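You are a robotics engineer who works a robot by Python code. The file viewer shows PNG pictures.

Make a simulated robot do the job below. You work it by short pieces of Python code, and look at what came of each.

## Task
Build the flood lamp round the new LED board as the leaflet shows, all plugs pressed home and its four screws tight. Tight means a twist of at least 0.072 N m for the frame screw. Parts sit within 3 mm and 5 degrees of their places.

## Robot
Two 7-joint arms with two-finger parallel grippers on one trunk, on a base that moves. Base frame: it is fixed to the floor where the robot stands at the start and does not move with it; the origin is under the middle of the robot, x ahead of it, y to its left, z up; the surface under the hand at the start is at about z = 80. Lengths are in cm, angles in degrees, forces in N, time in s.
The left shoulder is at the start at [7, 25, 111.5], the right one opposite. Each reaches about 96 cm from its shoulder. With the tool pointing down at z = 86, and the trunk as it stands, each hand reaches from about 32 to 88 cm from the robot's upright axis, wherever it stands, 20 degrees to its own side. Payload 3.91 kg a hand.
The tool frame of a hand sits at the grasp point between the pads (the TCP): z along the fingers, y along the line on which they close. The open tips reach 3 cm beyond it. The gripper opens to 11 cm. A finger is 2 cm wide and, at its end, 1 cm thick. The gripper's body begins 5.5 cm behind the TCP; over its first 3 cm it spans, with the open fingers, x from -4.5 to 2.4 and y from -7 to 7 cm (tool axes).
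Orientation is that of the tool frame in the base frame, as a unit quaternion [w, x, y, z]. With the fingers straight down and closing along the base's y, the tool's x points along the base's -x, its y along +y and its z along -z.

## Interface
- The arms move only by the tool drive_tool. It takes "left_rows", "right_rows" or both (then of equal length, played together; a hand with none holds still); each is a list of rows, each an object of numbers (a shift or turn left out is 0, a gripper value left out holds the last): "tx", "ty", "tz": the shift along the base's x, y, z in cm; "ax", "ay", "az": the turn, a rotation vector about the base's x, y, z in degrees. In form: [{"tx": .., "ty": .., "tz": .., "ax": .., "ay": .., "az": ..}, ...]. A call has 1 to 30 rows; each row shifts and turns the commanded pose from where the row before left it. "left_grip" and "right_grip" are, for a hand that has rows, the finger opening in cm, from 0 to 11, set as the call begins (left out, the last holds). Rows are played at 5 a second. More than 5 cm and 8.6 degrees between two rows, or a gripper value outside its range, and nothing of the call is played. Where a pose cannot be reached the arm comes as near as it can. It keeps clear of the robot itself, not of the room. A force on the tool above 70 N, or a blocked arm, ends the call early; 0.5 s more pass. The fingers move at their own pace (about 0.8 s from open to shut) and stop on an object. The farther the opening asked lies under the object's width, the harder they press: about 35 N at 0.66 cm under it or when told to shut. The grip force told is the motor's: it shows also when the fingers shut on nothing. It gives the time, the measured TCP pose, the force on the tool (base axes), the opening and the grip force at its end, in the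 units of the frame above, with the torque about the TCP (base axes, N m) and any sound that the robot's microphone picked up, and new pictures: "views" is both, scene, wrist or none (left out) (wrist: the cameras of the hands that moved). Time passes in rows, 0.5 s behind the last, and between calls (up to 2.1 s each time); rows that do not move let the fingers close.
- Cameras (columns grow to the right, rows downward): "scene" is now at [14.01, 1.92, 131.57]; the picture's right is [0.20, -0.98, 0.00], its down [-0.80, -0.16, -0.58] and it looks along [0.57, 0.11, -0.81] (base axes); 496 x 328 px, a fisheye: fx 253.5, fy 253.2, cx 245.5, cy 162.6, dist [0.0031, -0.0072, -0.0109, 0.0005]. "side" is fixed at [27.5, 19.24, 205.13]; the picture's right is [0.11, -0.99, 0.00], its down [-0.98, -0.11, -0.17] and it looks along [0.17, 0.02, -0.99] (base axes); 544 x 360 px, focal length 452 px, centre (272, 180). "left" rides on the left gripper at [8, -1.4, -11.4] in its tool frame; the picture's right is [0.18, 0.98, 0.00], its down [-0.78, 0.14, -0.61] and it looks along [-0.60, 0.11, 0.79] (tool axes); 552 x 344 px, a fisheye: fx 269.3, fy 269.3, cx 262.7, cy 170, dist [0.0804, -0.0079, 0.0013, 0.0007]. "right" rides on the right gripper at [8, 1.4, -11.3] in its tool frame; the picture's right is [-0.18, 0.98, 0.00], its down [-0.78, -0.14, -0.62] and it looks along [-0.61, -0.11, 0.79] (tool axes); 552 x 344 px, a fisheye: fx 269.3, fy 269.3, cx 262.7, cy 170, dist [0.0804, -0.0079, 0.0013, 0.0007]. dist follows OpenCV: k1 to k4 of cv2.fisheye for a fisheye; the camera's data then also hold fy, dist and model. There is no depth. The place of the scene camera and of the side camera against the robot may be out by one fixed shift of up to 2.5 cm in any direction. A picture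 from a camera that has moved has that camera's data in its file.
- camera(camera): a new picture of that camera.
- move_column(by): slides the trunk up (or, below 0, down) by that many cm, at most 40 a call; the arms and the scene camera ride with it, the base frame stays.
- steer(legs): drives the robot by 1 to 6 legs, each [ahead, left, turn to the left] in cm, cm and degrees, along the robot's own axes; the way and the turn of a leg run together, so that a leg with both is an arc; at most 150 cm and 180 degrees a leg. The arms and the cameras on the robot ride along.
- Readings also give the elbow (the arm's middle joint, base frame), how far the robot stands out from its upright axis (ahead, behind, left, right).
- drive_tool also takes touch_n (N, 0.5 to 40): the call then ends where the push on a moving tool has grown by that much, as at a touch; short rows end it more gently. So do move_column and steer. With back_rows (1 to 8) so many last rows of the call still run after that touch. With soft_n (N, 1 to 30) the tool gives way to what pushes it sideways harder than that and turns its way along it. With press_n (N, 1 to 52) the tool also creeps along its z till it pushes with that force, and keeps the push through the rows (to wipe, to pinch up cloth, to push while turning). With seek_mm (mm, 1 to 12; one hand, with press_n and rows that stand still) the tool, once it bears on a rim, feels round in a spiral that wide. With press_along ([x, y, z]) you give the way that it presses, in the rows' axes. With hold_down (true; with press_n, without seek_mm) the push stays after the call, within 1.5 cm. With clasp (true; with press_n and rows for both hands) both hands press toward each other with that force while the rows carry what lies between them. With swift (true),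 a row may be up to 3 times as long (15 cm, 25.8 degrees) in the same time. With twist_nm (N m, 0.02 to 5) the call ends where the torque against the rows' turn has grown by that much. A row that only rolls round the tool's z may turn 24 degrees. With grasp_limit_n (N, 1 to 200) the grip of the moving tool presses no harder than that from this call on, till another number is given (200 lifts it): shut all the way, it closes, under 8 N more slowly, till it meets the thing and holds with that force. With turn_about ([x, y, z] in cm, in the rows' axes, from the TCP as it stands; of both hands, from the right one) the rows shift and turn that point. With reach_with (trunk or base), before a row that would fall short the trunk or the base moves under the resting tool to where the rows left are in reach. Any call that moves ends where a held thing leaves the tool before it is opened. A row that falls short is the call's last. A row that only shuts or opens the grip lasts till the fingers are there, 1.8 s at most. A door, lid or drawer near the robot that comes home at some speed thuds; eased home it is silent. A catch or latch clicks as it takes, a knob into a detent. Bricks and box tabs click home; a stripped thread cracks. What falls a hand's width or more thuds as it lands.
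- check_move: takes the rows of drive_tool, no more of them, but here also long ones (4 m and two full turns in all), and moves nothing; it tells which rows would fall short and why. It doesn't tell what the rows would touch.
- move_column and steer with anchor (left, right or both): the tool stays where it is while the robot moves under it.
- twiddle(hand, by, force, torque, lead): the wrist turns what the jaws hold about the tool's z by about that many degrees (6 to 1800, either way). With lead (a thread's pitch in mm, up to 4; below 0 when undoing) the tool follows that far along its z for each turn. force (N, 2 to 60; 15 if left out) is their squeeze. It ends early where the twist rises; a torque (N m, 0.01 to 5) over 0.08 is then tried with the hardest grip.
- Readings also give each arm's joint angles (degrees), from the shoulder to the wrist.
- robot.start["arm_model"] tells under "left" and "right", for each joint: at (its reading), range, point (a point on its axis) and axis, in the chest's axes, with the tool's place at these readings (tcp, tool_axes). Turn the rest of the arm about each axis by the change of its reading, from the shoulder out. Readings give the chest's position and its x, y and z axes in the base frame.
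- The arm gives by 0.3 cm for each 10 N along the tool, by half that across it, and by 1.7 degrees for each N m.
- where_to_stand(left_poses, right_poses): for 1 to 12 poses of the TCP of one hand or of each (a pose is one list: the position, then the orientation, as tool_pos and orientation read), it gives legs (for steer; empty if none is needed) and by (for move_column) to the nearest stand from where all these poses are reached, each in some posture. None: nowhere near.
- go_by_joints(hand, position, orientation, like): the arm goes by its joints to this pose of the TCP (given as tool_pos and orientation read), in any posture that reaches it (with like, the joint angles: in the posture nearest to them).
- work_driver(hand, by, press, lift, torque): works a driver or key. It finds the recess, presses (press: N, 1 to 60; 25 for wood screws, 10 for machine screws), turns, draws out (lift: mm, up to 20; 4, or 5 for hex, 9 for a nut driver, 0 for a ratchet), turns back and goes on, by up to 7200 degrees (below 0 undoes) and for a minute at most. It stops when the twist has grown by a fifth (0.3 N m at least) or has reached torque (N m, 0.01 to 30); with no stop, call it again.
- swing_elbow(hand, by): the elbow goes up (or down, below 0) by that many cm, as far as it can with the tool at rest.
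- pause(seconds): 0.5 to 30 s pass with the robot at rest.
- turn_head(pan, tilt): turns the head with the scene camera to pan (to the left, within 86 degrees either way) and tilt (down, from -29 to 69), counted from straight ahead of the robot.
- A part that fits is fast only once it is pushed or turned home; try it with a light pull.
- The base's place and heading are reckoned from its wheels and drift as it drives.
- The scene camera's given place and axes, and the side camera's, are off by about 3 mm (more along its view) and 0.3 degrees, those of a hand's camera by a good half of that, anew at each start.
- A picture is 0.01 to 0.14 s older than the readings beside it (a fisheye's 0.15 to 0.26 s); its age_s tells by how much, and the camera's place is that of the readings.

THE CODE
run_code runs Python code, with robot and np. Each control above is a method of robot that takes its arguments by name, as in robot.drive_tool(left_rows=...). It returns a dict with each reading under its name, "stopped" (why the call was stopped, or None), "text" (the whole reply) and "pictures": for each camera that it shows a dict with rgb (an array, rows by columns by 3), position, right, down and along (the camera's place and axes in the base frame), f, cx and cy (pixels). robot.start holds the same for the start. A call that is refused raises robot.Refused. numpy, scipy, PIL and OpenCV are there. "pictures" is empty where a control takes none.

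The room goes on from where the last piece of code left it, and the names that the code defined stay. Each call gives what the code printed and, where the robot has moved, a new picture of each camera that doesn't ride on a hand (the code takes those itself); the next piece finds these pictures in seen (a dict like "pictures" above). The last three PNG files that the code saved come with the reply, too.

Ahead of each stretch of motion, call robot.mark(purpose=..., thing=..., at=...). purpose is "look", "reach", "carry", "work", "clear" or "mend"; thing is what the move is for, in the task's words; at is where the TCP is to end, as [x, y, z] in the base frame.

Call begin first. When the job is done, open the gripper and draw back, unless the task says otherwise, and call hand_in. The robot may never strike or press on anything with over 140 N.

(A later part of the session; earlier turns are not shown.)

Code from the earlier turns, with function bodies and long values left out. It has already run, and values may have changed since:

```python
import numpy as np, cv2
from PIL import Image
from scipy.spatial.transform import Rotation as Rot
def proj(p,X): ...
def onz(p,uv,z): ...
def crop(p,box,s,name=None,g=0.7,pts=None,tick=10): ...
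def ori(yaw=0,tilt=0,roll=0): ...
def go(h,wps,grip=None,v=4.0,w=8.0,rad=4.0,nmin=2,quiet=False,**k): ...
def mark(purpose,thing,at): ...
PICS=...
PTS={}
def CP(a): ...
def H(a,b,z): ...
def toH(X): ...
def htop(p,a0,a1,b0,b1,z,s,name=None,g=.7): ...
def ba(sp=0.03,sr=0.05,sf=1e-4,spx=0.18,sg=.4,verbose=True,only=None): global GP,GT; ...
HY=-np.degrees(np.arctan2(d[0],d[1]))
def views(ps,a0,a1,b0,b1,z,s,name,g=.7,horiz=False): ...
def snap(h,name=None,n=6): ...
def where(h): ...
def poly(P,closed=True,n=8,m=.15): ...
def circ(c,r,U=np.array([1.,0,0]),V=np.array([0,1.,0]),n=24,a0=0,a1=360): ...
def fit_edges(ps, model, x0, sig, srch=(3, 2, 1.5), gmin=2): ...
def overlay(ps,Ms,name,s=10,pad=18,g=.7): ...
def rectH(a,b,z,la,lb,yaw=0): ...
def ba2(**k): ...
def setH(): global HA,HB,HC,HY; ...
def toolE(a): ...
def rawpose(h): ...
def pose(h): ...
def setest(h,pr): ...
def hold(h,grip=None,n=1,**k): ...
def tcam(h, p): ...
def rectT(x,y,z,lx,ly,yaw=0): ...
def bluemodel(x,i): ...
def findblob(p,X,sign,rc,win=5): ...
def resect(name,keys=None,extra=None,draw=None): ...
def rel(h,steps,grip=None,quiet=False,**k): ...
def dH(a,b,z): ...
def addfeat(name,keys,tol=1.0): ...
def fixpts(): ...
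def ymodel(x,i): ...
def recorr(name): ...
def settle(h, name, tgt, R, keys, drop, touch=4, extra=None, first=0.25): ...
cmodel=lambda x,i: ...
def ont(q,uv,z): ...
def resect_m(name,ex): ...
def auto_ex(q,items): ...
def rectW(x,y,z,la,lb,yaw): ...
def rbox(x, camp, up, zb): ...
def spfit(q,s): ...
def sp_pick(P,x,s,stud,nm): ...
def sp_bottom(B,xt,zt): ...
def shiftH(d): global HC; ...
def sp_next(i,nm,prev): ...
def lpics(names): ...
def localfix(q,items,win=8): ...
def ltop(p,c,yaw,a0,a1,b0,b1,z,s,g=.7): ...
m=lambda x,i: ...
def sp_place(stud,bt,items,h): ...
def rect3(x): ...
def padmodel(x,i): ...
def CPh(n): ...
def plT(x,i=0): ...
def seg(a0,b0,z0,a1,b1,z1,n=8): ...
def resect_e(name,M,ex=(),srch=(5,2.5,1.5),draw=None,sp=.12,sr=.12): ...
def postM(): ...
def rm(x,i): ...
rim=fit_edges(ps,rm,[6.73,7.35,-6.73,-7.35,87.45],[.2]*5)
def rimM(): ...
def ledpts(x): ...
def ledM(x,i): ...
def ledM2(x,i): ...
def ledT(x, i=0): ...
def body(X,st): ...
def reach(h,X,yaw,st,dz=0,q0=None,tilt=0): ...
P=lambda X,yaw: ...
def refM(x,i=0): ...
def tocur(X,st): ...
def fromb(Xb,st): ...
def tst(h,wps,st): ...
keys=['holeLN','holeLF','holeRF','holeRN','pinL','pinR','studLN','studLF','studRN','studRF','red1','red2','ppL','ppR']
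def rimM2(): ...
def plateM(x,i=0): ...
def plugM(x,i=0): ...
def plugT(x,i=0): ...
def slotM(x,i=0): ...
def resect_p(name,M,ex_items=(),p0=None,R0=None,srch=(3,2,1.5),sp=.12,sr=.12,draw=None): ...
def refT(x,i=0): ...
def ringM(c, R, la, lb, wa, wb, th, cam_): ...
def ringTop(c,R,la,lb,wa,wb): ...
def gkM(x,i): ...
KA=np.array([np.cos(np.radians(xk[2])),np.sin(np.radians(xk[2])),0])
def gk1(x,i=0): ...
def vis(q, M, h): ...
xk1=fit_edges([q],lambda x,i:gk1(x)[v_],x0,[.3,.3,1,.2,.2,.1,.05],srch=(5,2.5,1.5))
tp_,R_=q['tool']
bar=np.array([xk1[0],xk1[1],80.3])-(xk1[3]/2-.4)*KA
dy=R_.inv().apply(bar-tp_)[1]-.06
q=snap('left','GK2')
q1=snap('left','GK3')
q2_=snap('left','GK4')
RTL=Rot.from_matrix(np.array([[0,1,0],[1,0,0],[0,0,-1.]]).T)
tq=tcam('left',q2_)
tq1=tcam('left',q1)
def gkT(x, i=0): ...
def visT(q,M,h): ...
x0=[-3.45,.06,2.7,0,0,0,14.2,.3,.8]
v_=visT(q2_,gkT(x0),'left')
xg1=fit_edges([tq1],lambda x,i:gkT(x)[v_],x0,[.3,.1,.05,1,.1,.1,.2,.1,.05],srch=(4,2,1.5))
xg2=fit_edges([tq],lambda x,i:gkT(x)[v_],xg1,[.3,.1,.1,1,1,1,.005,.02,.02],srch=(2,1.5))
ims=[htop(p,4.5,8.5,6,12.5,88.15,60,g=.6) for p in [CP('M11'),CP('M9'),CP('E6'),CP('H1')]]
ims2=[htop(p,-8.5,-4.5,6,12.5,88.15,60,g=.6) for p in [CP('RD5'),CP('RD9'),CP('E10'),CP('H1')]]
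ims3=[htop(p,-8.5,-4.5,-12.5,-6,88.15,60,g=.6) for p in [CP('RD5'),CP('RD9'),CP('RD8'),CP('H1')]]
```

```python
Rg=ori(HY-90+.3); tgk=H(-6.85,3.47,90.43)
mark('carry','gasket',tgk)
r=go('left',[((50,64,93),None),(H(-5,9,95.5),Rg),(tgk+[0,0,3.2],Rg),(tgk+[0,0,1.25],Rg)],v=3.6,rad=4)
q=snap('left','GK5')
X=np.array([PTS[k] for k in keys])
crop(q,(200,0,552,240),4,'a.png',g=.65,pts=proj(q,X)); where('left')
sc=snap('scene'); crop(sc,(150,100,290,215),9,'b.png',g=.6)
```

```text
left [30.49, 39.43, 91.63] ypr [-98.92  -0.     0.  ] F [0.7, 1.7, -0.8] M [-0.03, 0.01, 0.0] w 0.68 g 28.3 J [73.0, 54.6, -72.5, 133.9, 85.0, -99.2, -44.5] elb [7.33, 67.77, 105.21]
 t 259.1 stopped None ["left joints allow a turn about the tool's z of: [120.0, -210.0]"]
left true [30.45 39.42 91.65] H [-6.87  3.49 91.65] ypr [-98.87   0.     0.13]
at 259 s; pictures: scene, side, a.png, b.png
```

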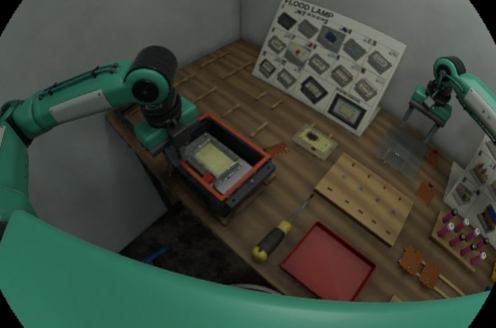

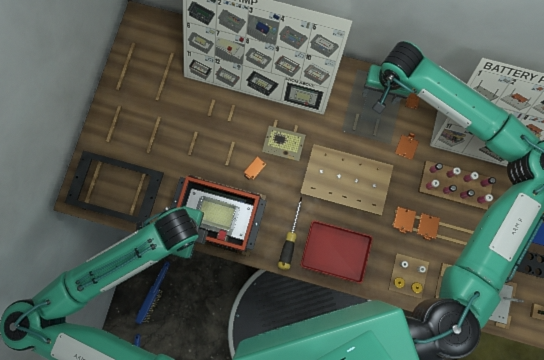

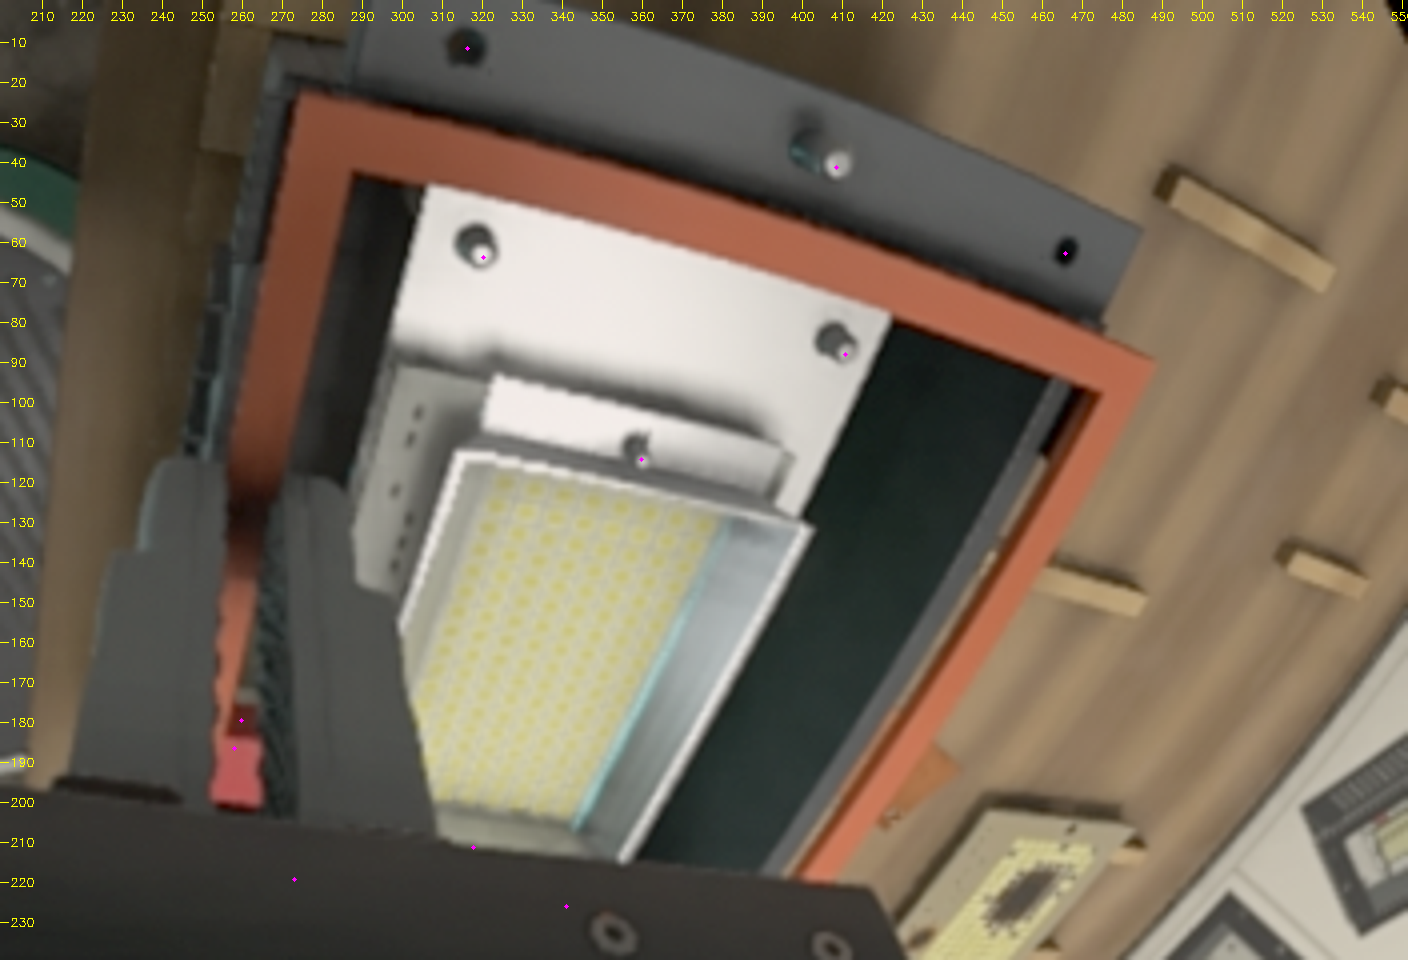

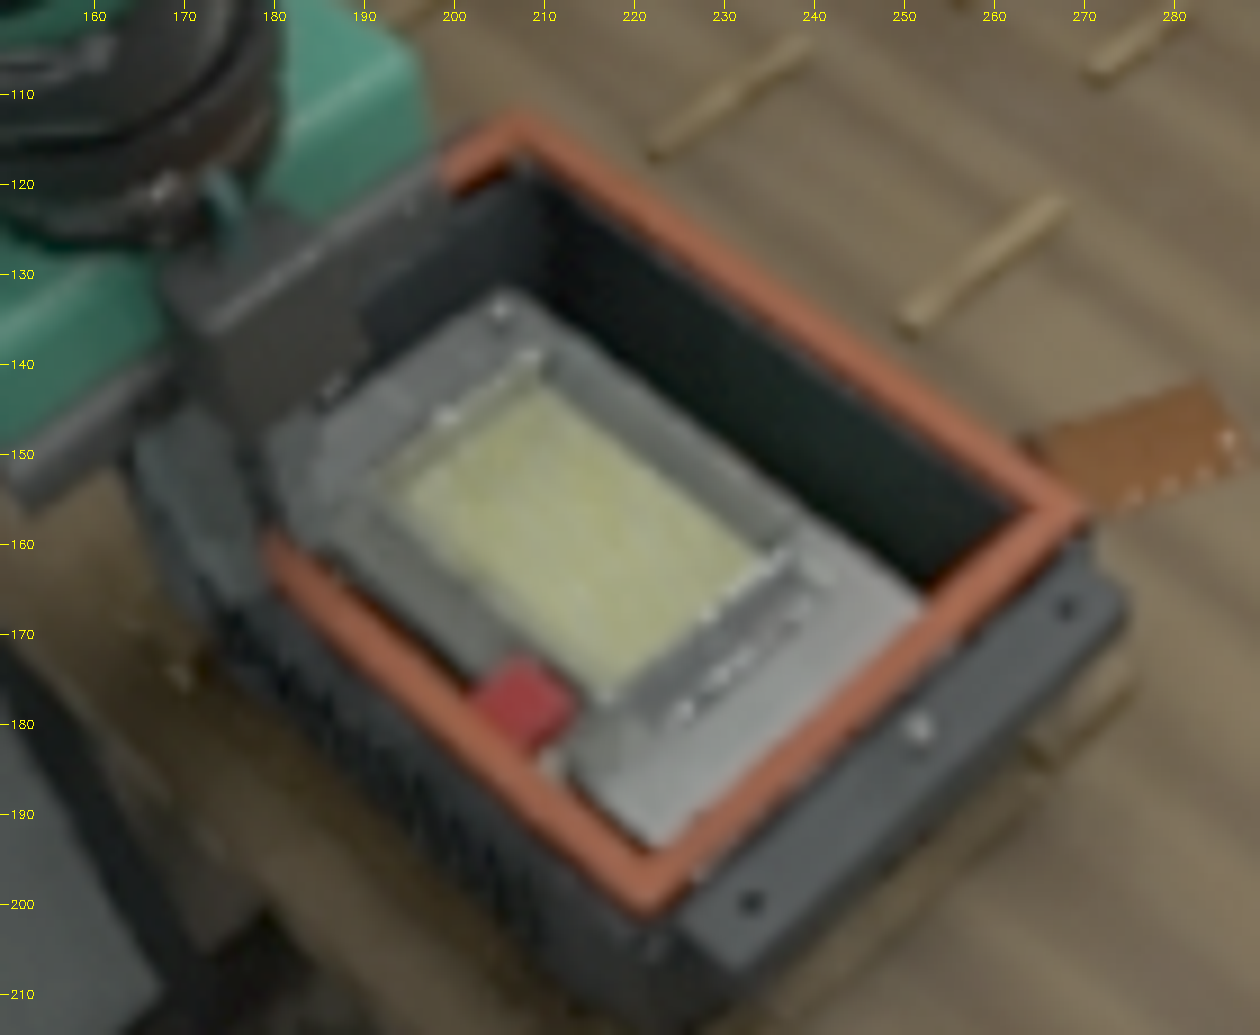

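```python
Mg=np.concatenate([seg(rim[0],-3,rim[4],rim[0],8.5,rim[4],14),seg(-3,11.75,88.13,6,11.75,88.13),circ(PTS['holeLN'],.25,n=10),circ(PTS['holeLF'],.25,n=10)])
q=resect_p('GK5',Mg,[('holeLN',-1,.22),('holeLF',-1,.22),('pinL',1,.15)],sp=.15,srch=(2.5,1.5),draw='a.png')
tp_,R_=q['tool']; tq=tcam('left',q)
xg4=fit_edges([tq],lambda x,i:gkT(x)[v_],[-3.455,.04,2.6,.3,0,0,14.4,.42,.77],[.3,.1,.02,1,.3,.3,.2,.03,.03],srch=(2,1.5))
def ringC(x):
    R=Rot.from_euler('ZXY',x[3:6],degrees=True)*RTL; c=np.array(x[:3])+R.apply([x[6]/2-x[8]/2,0,0])
    return np.array([c+R.apply([i*x[6]/2,j*19.7/2,-x[7]]) for i,j in((1,1),(1,-1),(-1,-1),(-1,1))])
print(toH(R_.apply(ringC(xg4))+tp_).round(2))
a=htop(q,-8.5,-4,6,12,88.17,110,g=.55); b=htop(q,4,8.5,6,12,88.17,110,g=.55)
Image.fromarray(np.concatenate([a,b],1)).save('b.png')
sd=snap('side'); uv=proj(sd,np.array([H(9,13,88),H(-9,-13,88)])); crop(sd,(160,168,272,256),12,'c.png',g=.7)
```

```text
resect GK5 42 / 42 rms 0.34 [ 0.01  0.   -0.02 -0.05 -0.03 -0.1 ] [('holeLN', [-0.0, -0.2]), ('holeLF', [0.0, -0.1]), ('pinL', [-0.1, 0.0])]
left true [30.41 39.4  91.66] H [-6.91  3.46 91.66] ypr [-9.892e+01  5.000e-02  2.900e-01]
fit [-3.444  0.019  2.599  0.208  0.118  0.029 14.481  0.418  0.774] n 58 / 58 rms 0.24
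[[ 7.24  9.85 88.69]
 [ 7.22 -9.85 88.7 ]
 [-7.26 -9.83 88.65]
 [-7.24  9.87 88.64]]
at 259 s; pictures: a.png, b.png, c.png
```

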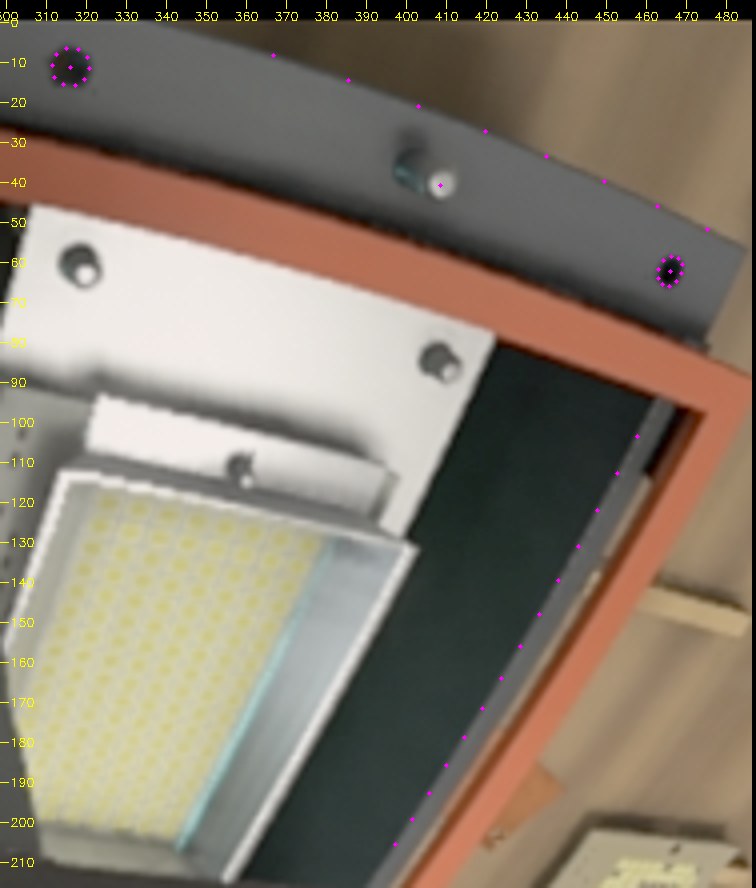

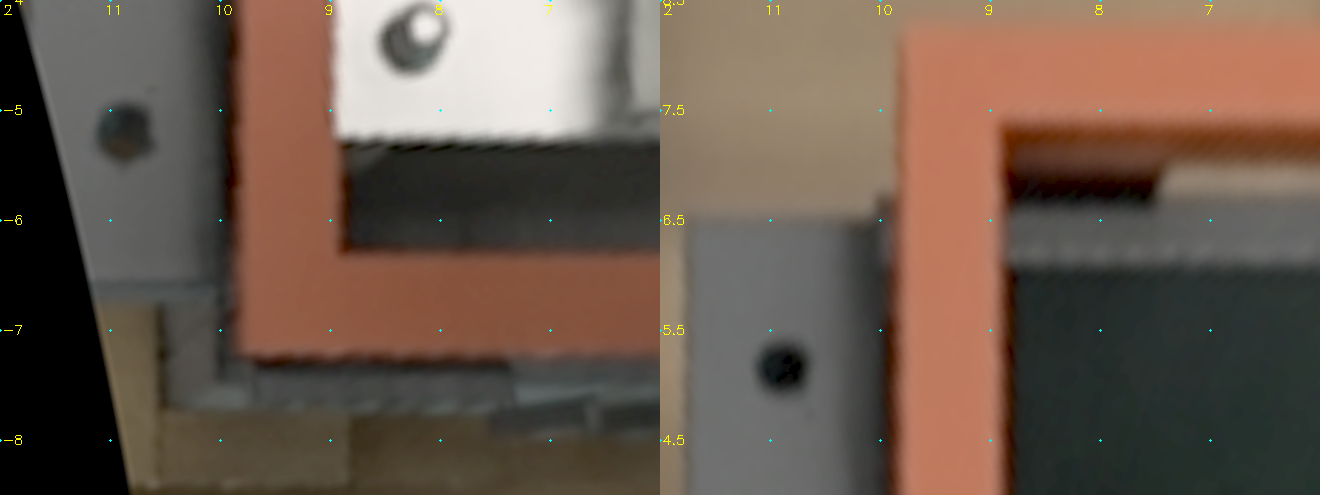

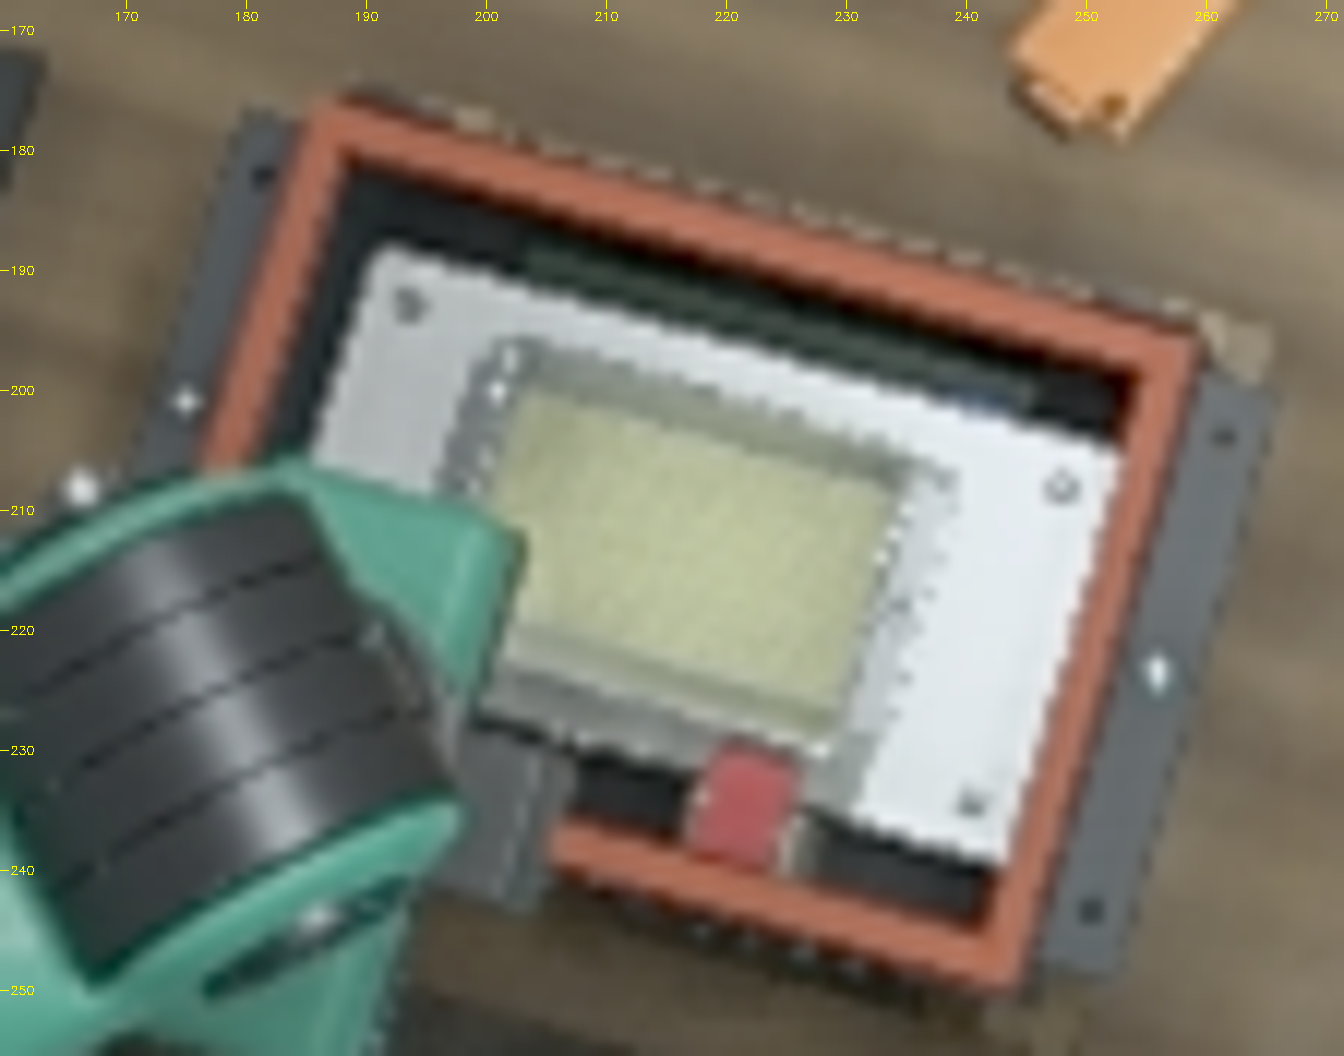

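```python
r=rel('left',[(0,0,-.2)]*7,touch_n=3)
q=snap('left','GK6')
Mg2=np.concatenate([seg(-3,11.75,88.13,6,11.75,88.13),circ(PTS['holeLN'],.25,n=10),circ(PTS['holeLF'],.25,n=10)])
q=resect_p('GK6',Mg2,[('holeLN',-1,.22),('holeLF',-1,.22),('pinL',1,.15)],sp=.15,srch=(3.5,1.5))
tp_,R_=q['tool']; tq=tcam('left',q)
xg5=fit_edges([tq],lambda x,i:gkT(x)[v_],xg4,[.3,.1,.1,1,2,2,.005,.01,.01],srch=(4,2,1.5))
print(toH(R_.apply(ringC(xg5))+tp_).round(2))
crop(q,(230,0,520,240),5,'a.png',g=.65,pts=proj(tq,gkT(xg4)[v_][:,:3]))
sc=snap('scene'); crop(sc,(150,100,290,215),9,'b.png',g=.6)
```

```text
left [30.44, 39.38, 90.98] ypr [-9.892e+01  7.000e-02  9.000e-02] F [-0.2, -0.3, 0.1] M [0.02, 0.01, 0.0] w 0.68 g 28.7 J [75.4, 54.9, -74.7, 133.8, 85.9, -98.0, -44.4] elb [7.27, 68.2, 104.93]
 t 260.6 stopped stopped in row 5 (left hand): the force on the tool changed by as much as was asked; the commanded pose now lies on the row's line, as far along as the tool got ["left joints allow a turn about the tool's z of: [120.0, -220.0]", "stopped in row 5 (left hand): the force on the tool changed by as much as was asked; the commanded pose now lies on the row's line, as far along as the tool got"]
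resect GK6 28 / 28 rms 0.42 [-0.   -0.07  0.06 -0.01 -0.04 -0.05] [('holeLN', [-0.2, -0.3]), ('holeLF', [0.3, -0.3]), ('pinL', [-0.4, 0.2])]
left true [30.48 39.47 90.91] H [-6.85  3.54 90.91] ypr [-9.903e+01  1.000e-02  9.000e-02]
fit [-3.378 -0.04   2.325  0.44   1.342  0.594 14.482  0.063  0.787] n 58 / 58 rms 0.23
[[ 7.27  9.91 88.31]
 [ 7.13 -9.79 88.11]
 [-7.35 -9.69 88.43]
 [-7.21 10.01 88.63]]
at 261 s; pictures: scene, side, a.png, b.png
```

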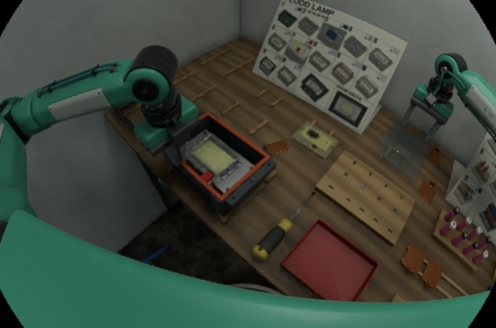

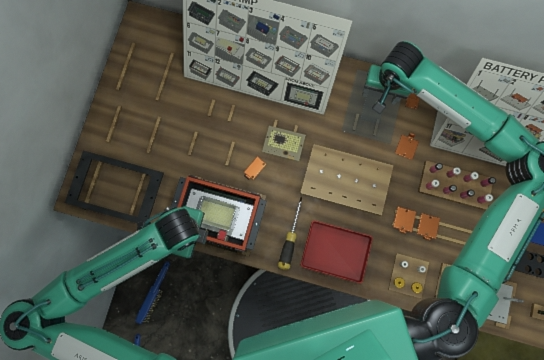

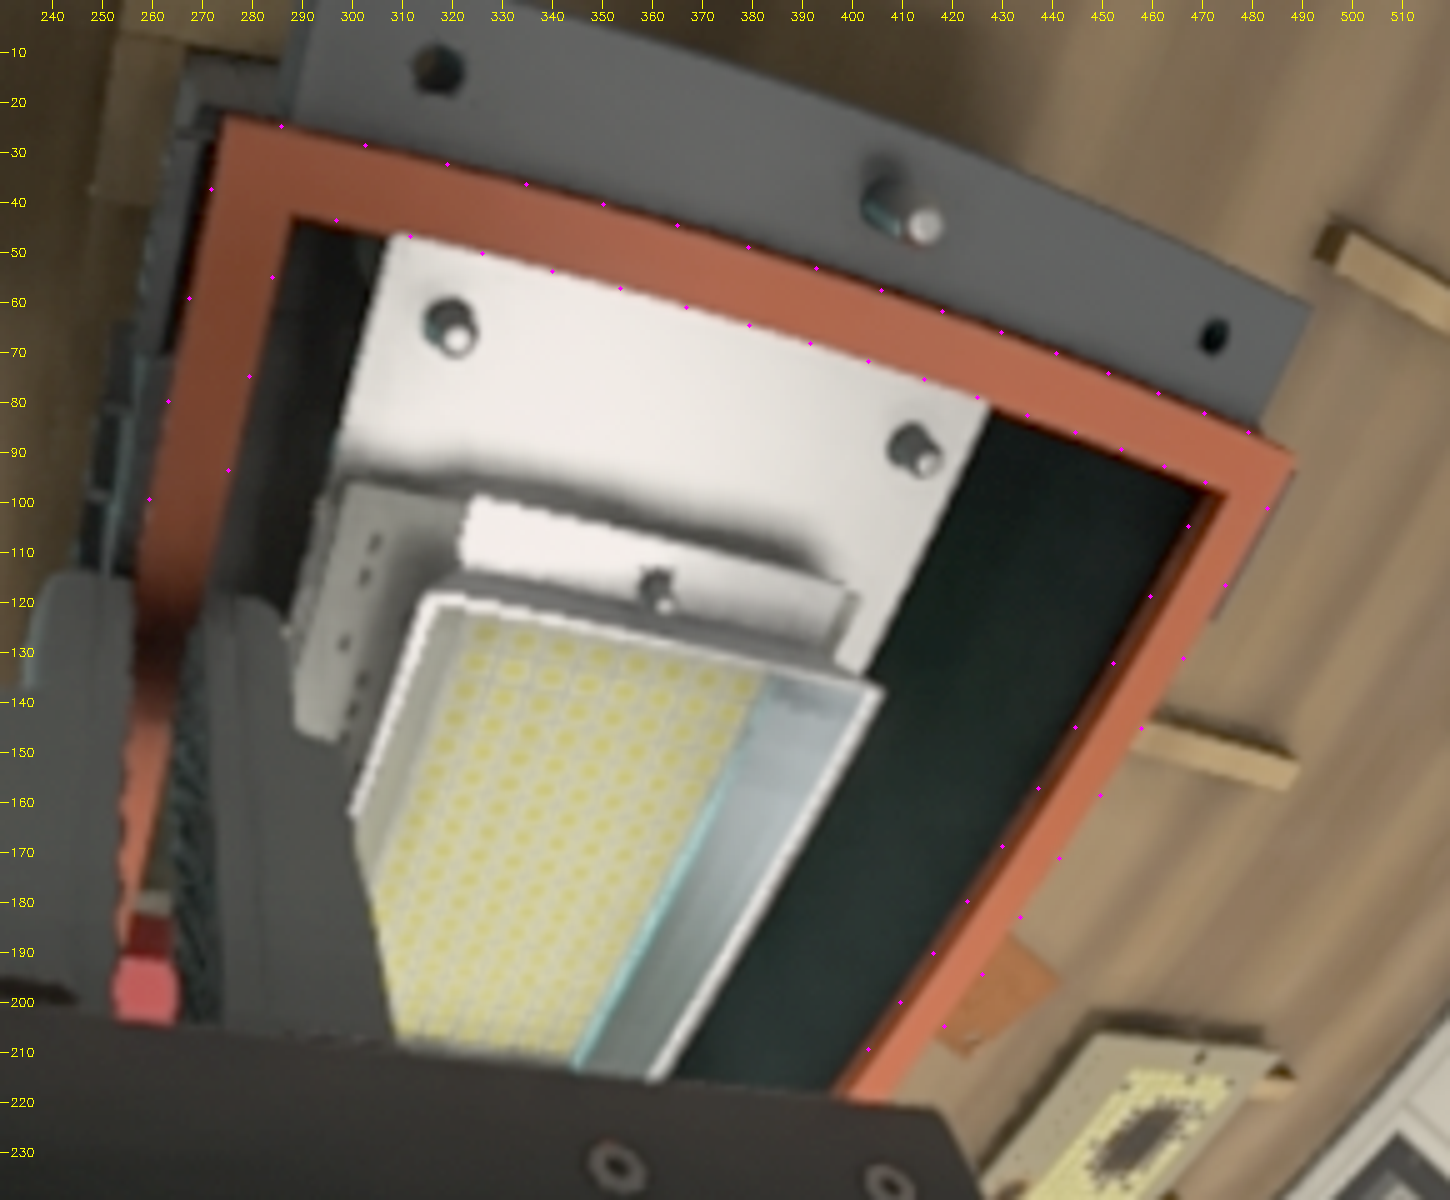

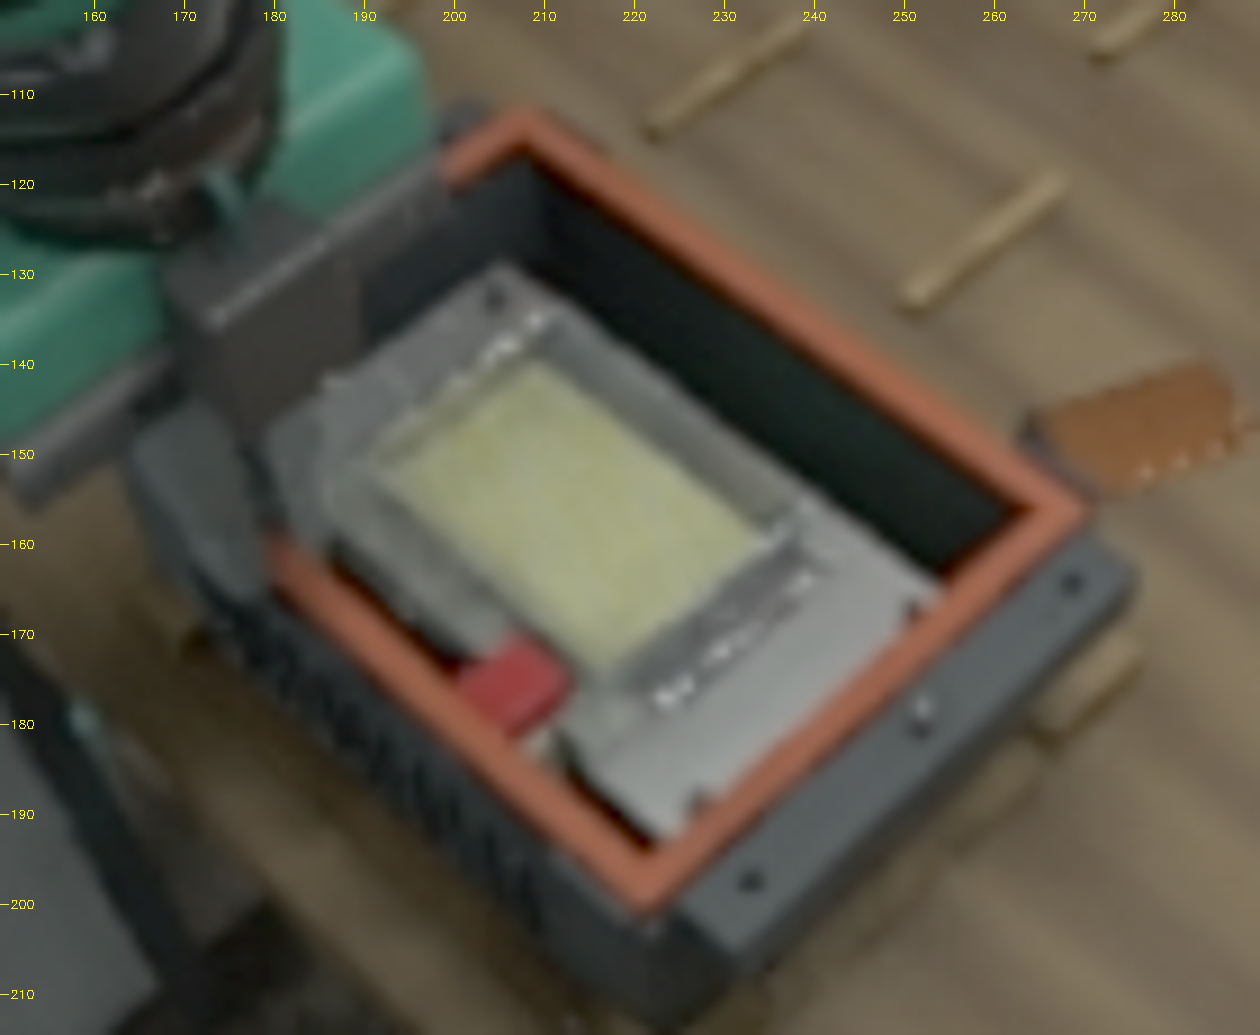

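```python
print(toH(R_.apply(ringC(xg4))+tp_).round(2))
a=htop(q,-8.5,-4,6,12,88.17,110,g=.55); b=htop(q,4,8.5,6,12,88.17,110,g=.55)
Image.fromarray(np.concatenate([a,b],1)).save('a.png')
sd=snap('side'); crop(sd,(160,168,272,256),12,'b.png',g=.7)
print(r['text'])
print(PICS['GK5'][0]['position'],PICS['GK6'][0]['position'])
```

```text
[[ 7.3   9.9  87.88]
 [ 7.24 -9.8  87.88]
 [-7.24 -9.76 87.89]
 [-7.18  9.94 87.89]]
clock: 260.6
left_tool_pos: [30.44, 39.38, 90.98]
left_orientation: [0.001, 0.76, 0.65, 0.0]
left_wrist_force: [-0.2, -0.3, 0.1]
left_moment: [0.02, 0.01, 0.0]
left_grip_width: 0.68
left_grasp_force: 28.7
left_joint angles: [75.4, 54.9, -74.7, 133.8, 85.9, -98.0, -44.4]
left_elbow: [7.27, 68.2, 104.93]
right_tool_pos: [72.93, -4.87, 90.95]
right_orientation: [-0.001, 0.081, 0.997, 0.002]
right_wrist_force: [-0.2, -0.3, 0.0]
right_moment: [-0.01, -0.02, 0.0]
right_grip_width: 6.98
right_grasp_force: 0.2
right_joint angles: [86.6, 54.7, -86.1, 91.2, -92.0, 90.9, -111.5]
right_elbow: [52.21, -35.88, 109.4]
left joints allow a turn about the tool's z of: [120.0, -220.0]
trunk travel left (down, up): [-54.5, 39.5]
robot x, y, heading: [0.66, 3.81, 22.9]
stands out: [68.5, 29.0, 64.1, 64.0]
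chest position: [1.17, 3.99, 110.63]
chest axes: [[0.9211, 0.3894, -0.0037], [-0.3894, 0.9211, 0.0003], [0.0035, 0.0012, 1.0]]
head pan, tilt: [11.3, 54.1]
stopped in row 5 (left hand): the force on the tool changed by as much as was asked; the commanded pose now lies on the row's line, as far along as the tool got
[ 30.2   47.51 103.07] [ 30.34  47.63 102.25]
at 261 s; pictures: a.png, b.png
```

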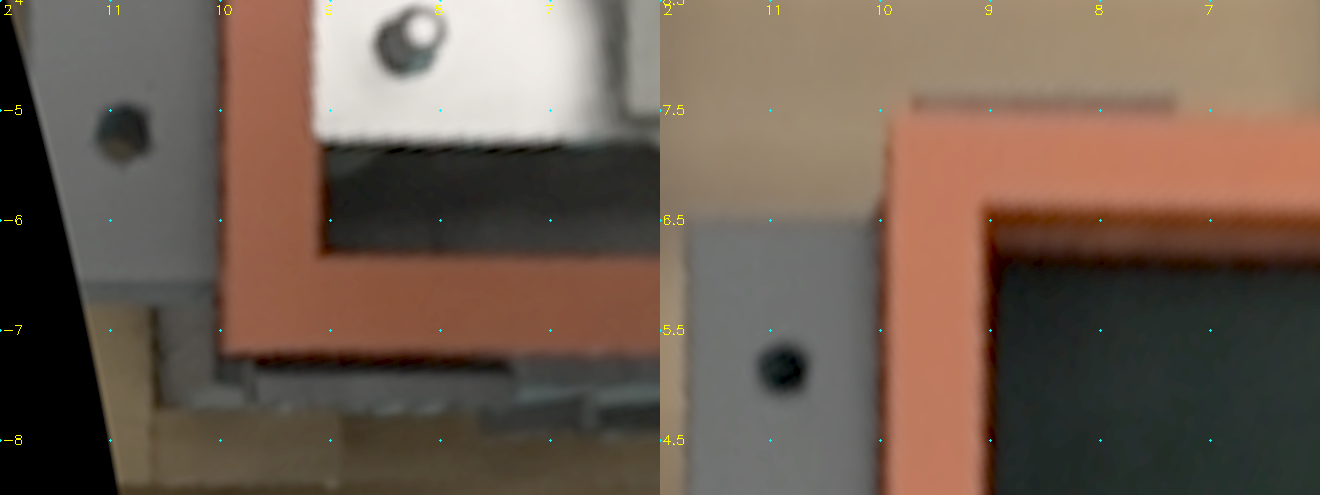

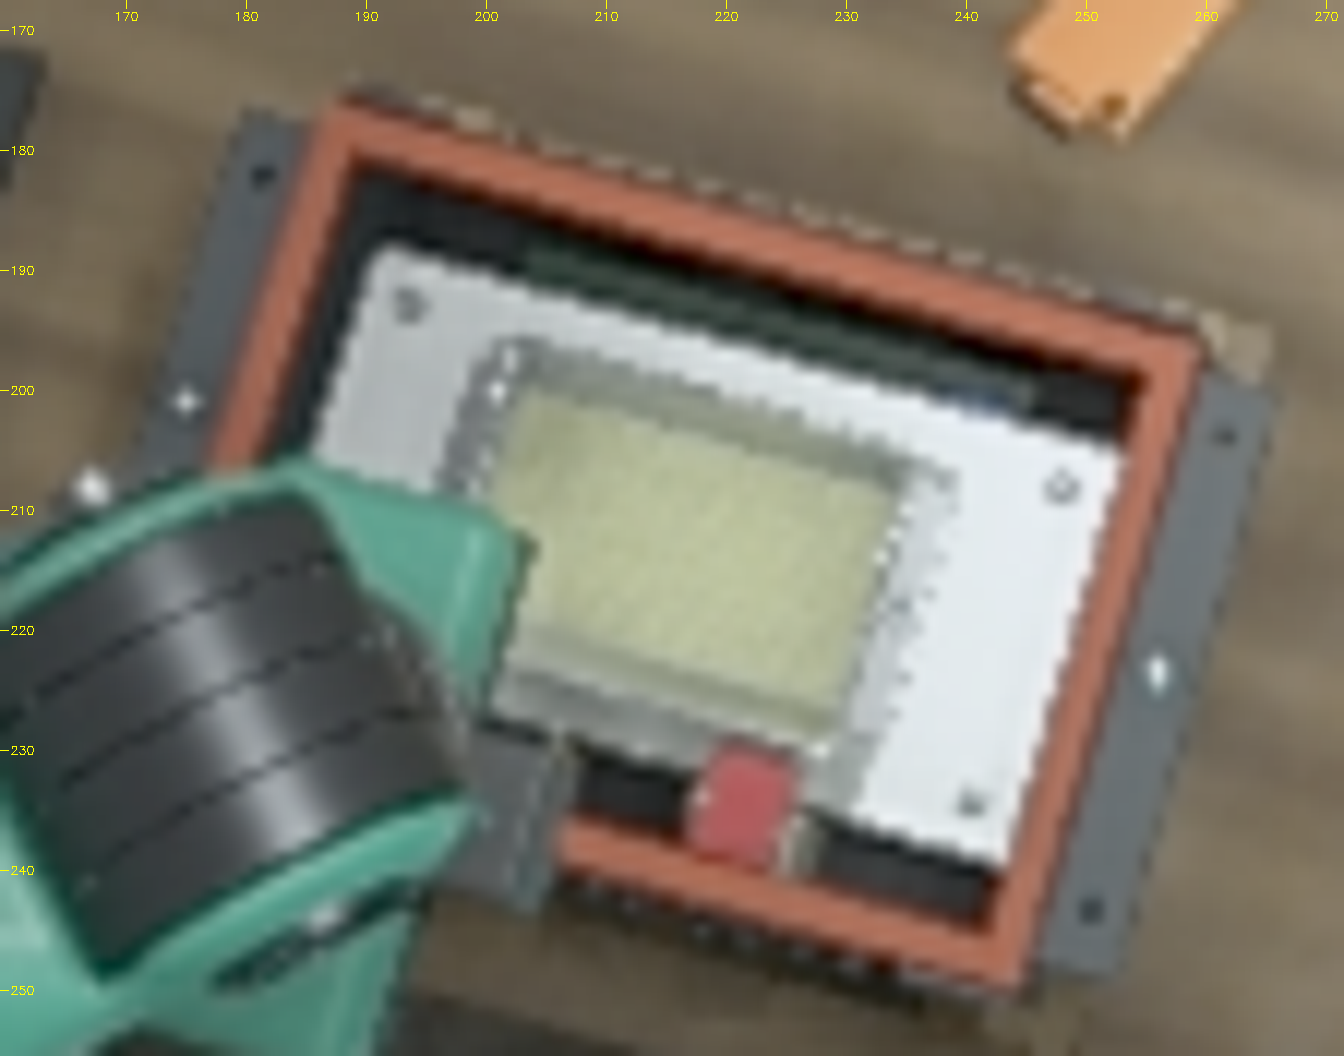

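```python
r=rel('left',[tuple(dH(-.025,-.05,-.12))]+[(0,0,-.15)]*4,touch_n=4)
q=snap('left','GK7')
q=resect_p('GK7',Mg2,[('holeLN',-1,.22),('holeLF',-1,.22),('pinL',1,.15)],sp=.15,srch=(3.5,1.5))
tp_,R_=q['tool']; tq=tcam('left',q)
print(toH(R_.apply(ringC(xg4))+tp_).round(2))
crop(q,(230,0,520,240),5,'a.png',g=.65,pts=proj(tq,gkT(xg4)[v_][:,:3]))
sc=snap('scene'); crop(sc,(150,100,290,215),9,'b.png',g=.6)
```

```text
left [30.45, 39.4, 90.93] ypr [-9.892e+01  7.000e-02  9.000e-02] F [0.3, 0.3, -1.5] M [0.0, 0.02, -0.01] w 0.68 g 28.7 J [75.3, 54.9, -74.6, 133.8, 85.8, -98.0, -44.4] elb [7.27, 68.2, 104.93]
 t 261.8 stopped stopped in row 4 (left hand): the force on the tool changed by as much as was asked; the commanded pose now lies on the row's line, as far along as the tool got ["left joints allow a turn about the tool's z of: [120.0, -220.0]", "stopped in row 4 (left hand): the force on the tool changed by as much as was asked; the commanded pose now lies on the row's line, as far along as the tool got"]
resect GK7 28 / 28 rms 0.45 [ 0.04 -0.11  0.02 -0.01 -0.05 -0.08] [('holeLN', [-0.1, -0.3]), ('holeLF', [0.3, -0.2]), ('pinL', [-0.4, 0.2])]
left true [30.53 39.44 90.82] H [-6.79  3.52 90.82] ypr [-9.905e+01  0.000e+00  9.000e-02]
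[[ 7.36  9.88 87.8 ]
 [ 7.3  -9.82 87.79]
 [-7.18 -9.78 87.8 ]
 [-7.12  9.92 87.8 ]]
at 262 s; pictures: scene, side, a.png, b.png
```

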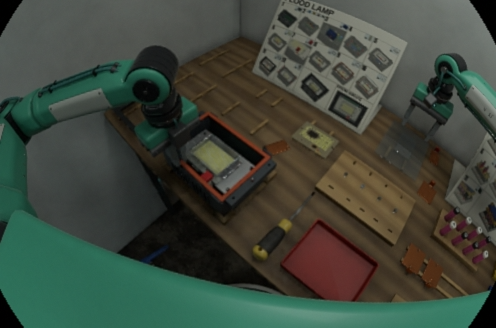

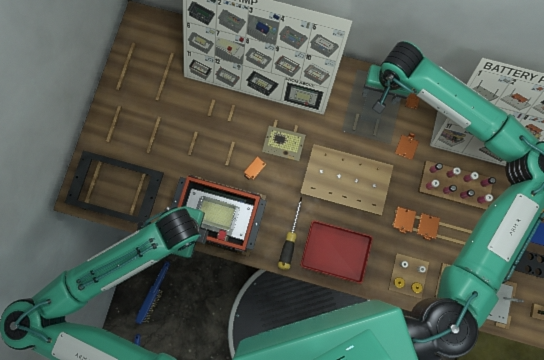

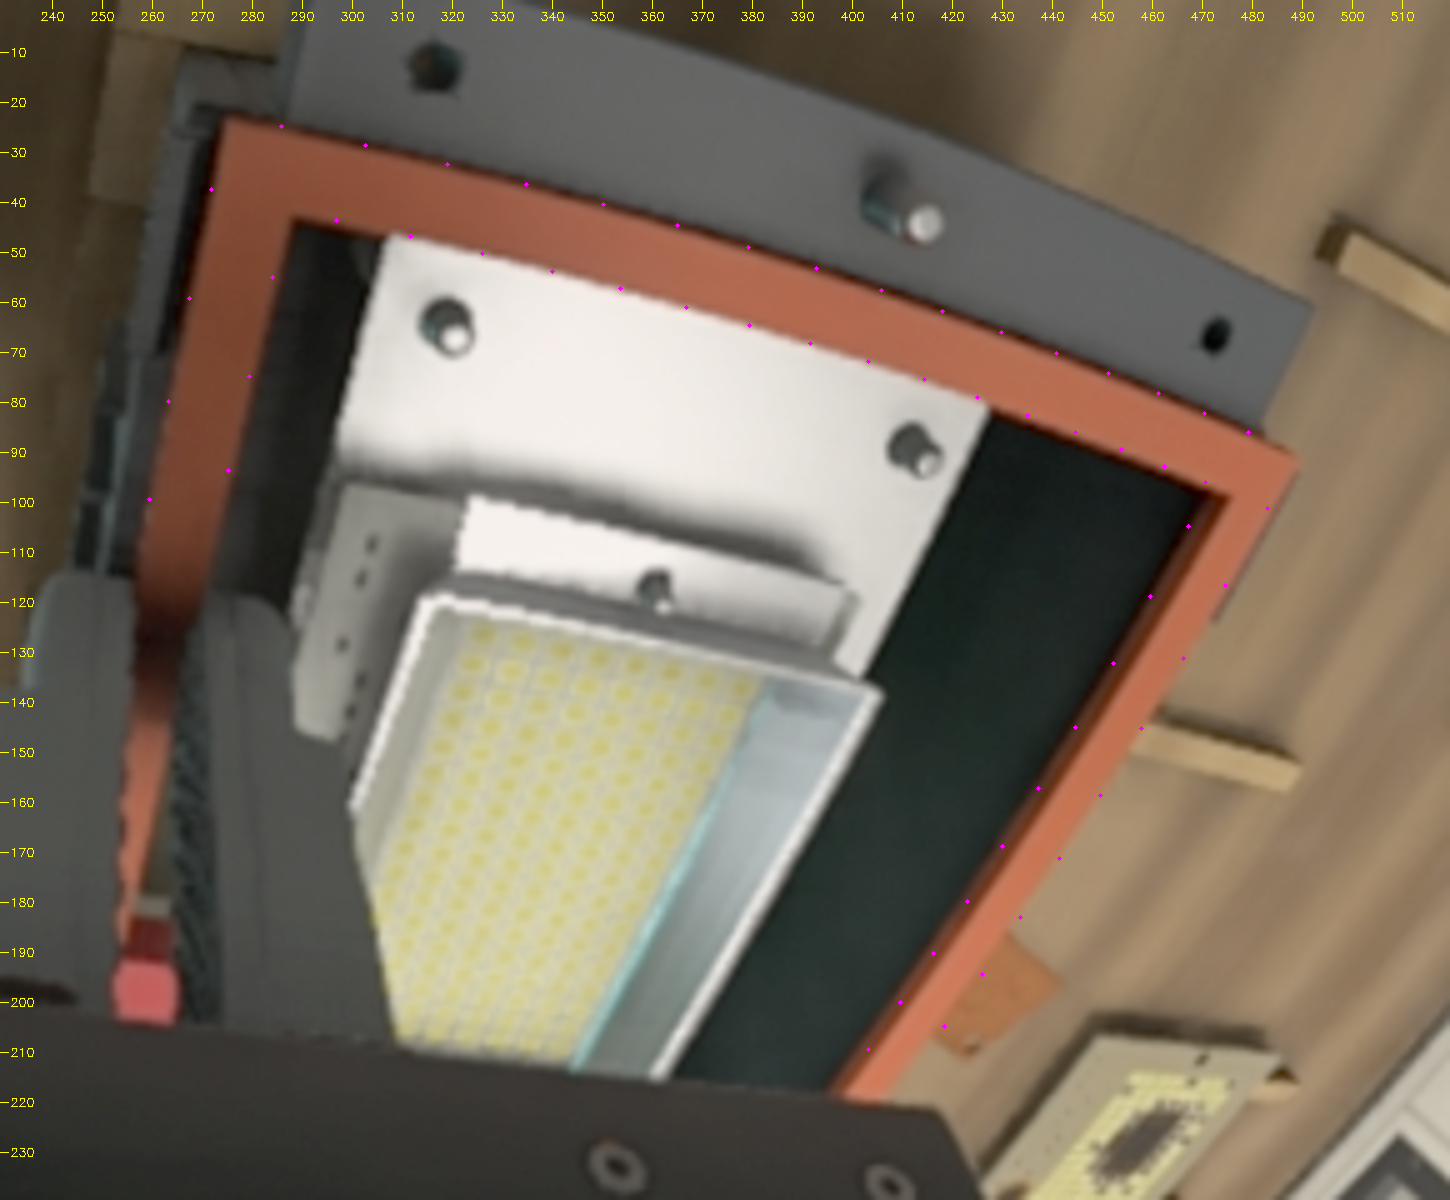

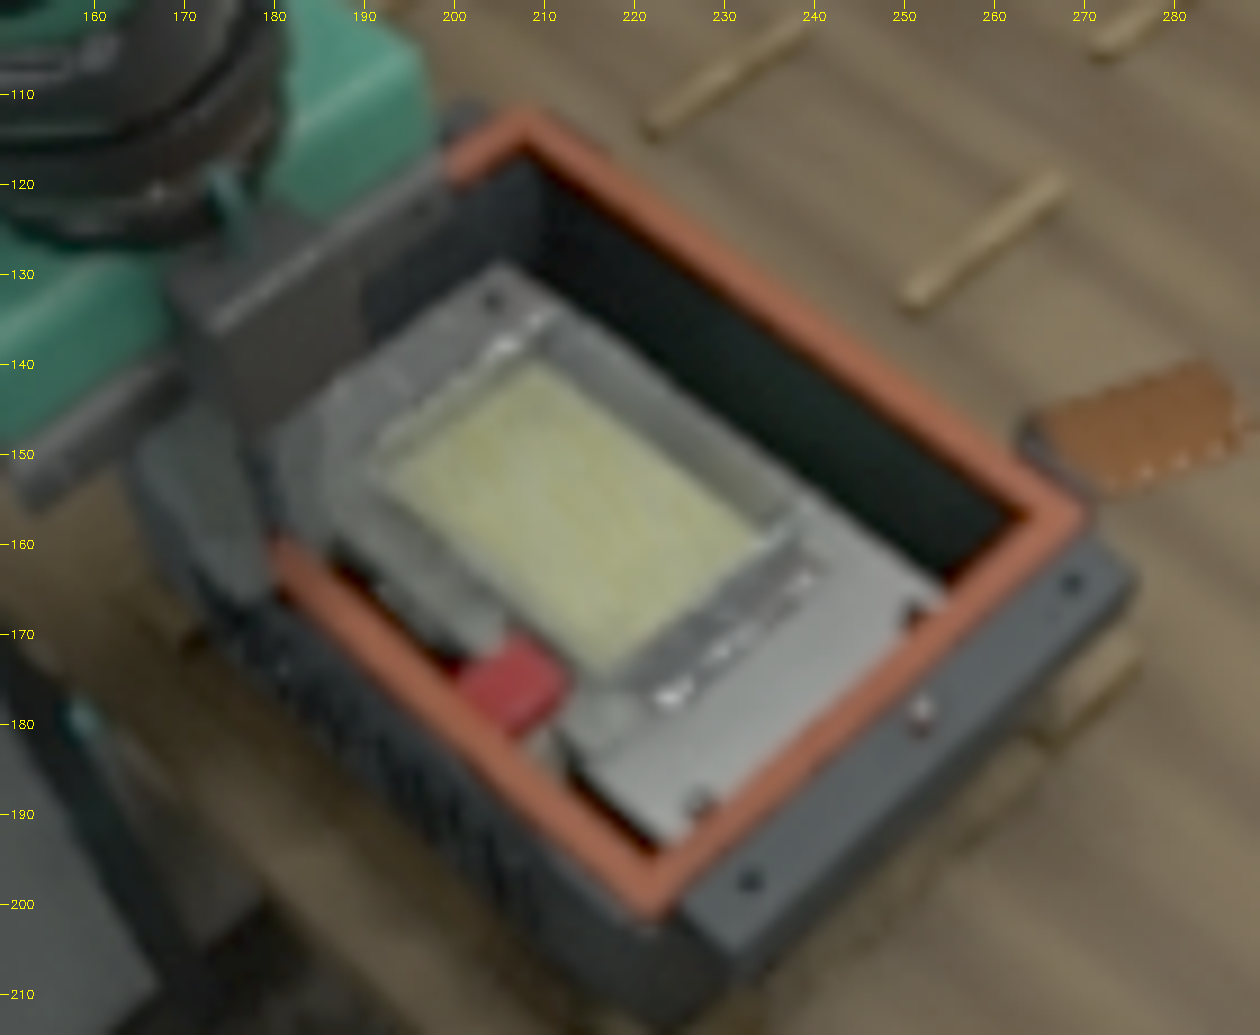

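```python
r=rel('left',[tuple(dH(0,-.12,.08)),(0,0,0)]+[(0,0,-.17)]*6,touch_n=4)
q=snap('left','GK8')
q=resect_p('GK8',Mg2,[('holeLN',-1,.22),('holeLF',-1,.22),('pinL',1,.15)],sp=.15,srch=(3.5,1.5))
tp_,R_=q['tool']; tq=tcam('left',q)
xg6=fit_edges([tq],lambda x,i:gkT(x)[v_],[-3.42,0.01,2.36,.2,0,0,14.24,.41,.77],[.3,.1,.1,1,1,1,.002,.002,.01],srch=(2,1.5))
print(toH(R_.apply(ringC(xg6))+tp_).round(2))
crop(q,(230,0,520,240),5,'a.png',g=.65,pts=proj(tq,gkT(xg4)[v_][:,:3]))
sc=snap('scene'); crop(sc,(150,100,290,215),9,'b.png',g=.6)
```

```text
left [30.4, 39.25, 90.5] ypr [-9.892e+01  3.200e-01  3.000e-02] F [-0.3, 0.2, -0.1] M [0.01, 0.04, 0.07] w 0.68 g 28.3 J [74.6, 54.8, -74.8, 133.8, 85.3, -97.5, -44.3] elb [7.5, 67.57, 104.87]
 t 264.0 stopped stopped in row 8 (left hand): the force on the tool changed by as much as was asked; the commanded pose now lies on the row's line, as far along as the tool got ["left joints allow a turn about the tool's z of: [120.0, -220.0]", "stopped in row 8 (left hand): the force on the tool changed by as much as was asked; the commanded pose now lies on the row's line, as far along as the tool got"]
resect GK8 27 / 28 rms 0.37 [ 0.25  0.03  0.03  0.01 -0.06 -0.09] [('holeLF', [0.3, -0.3]), ('pinL', [-0.4, 0.1])]
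left true [30.48 39.28 90.32] H [-6.81  3.36 90.32] ypr [-98.9    0.41   0.17]
fit [-3.432  0.032  2.46   0.226  0.205  0.339 14.24   0.411  0.765] n 58 / 58 rms 0.25
[[ 7.1   9.74 87.46]
 [ 7.08 -9.96 87.48]
 [-7.16 -9.94 87.49]
 [-7.14  9.76 87.46]]
at 264 s; pictures: scene, side, a.png, b.png
```

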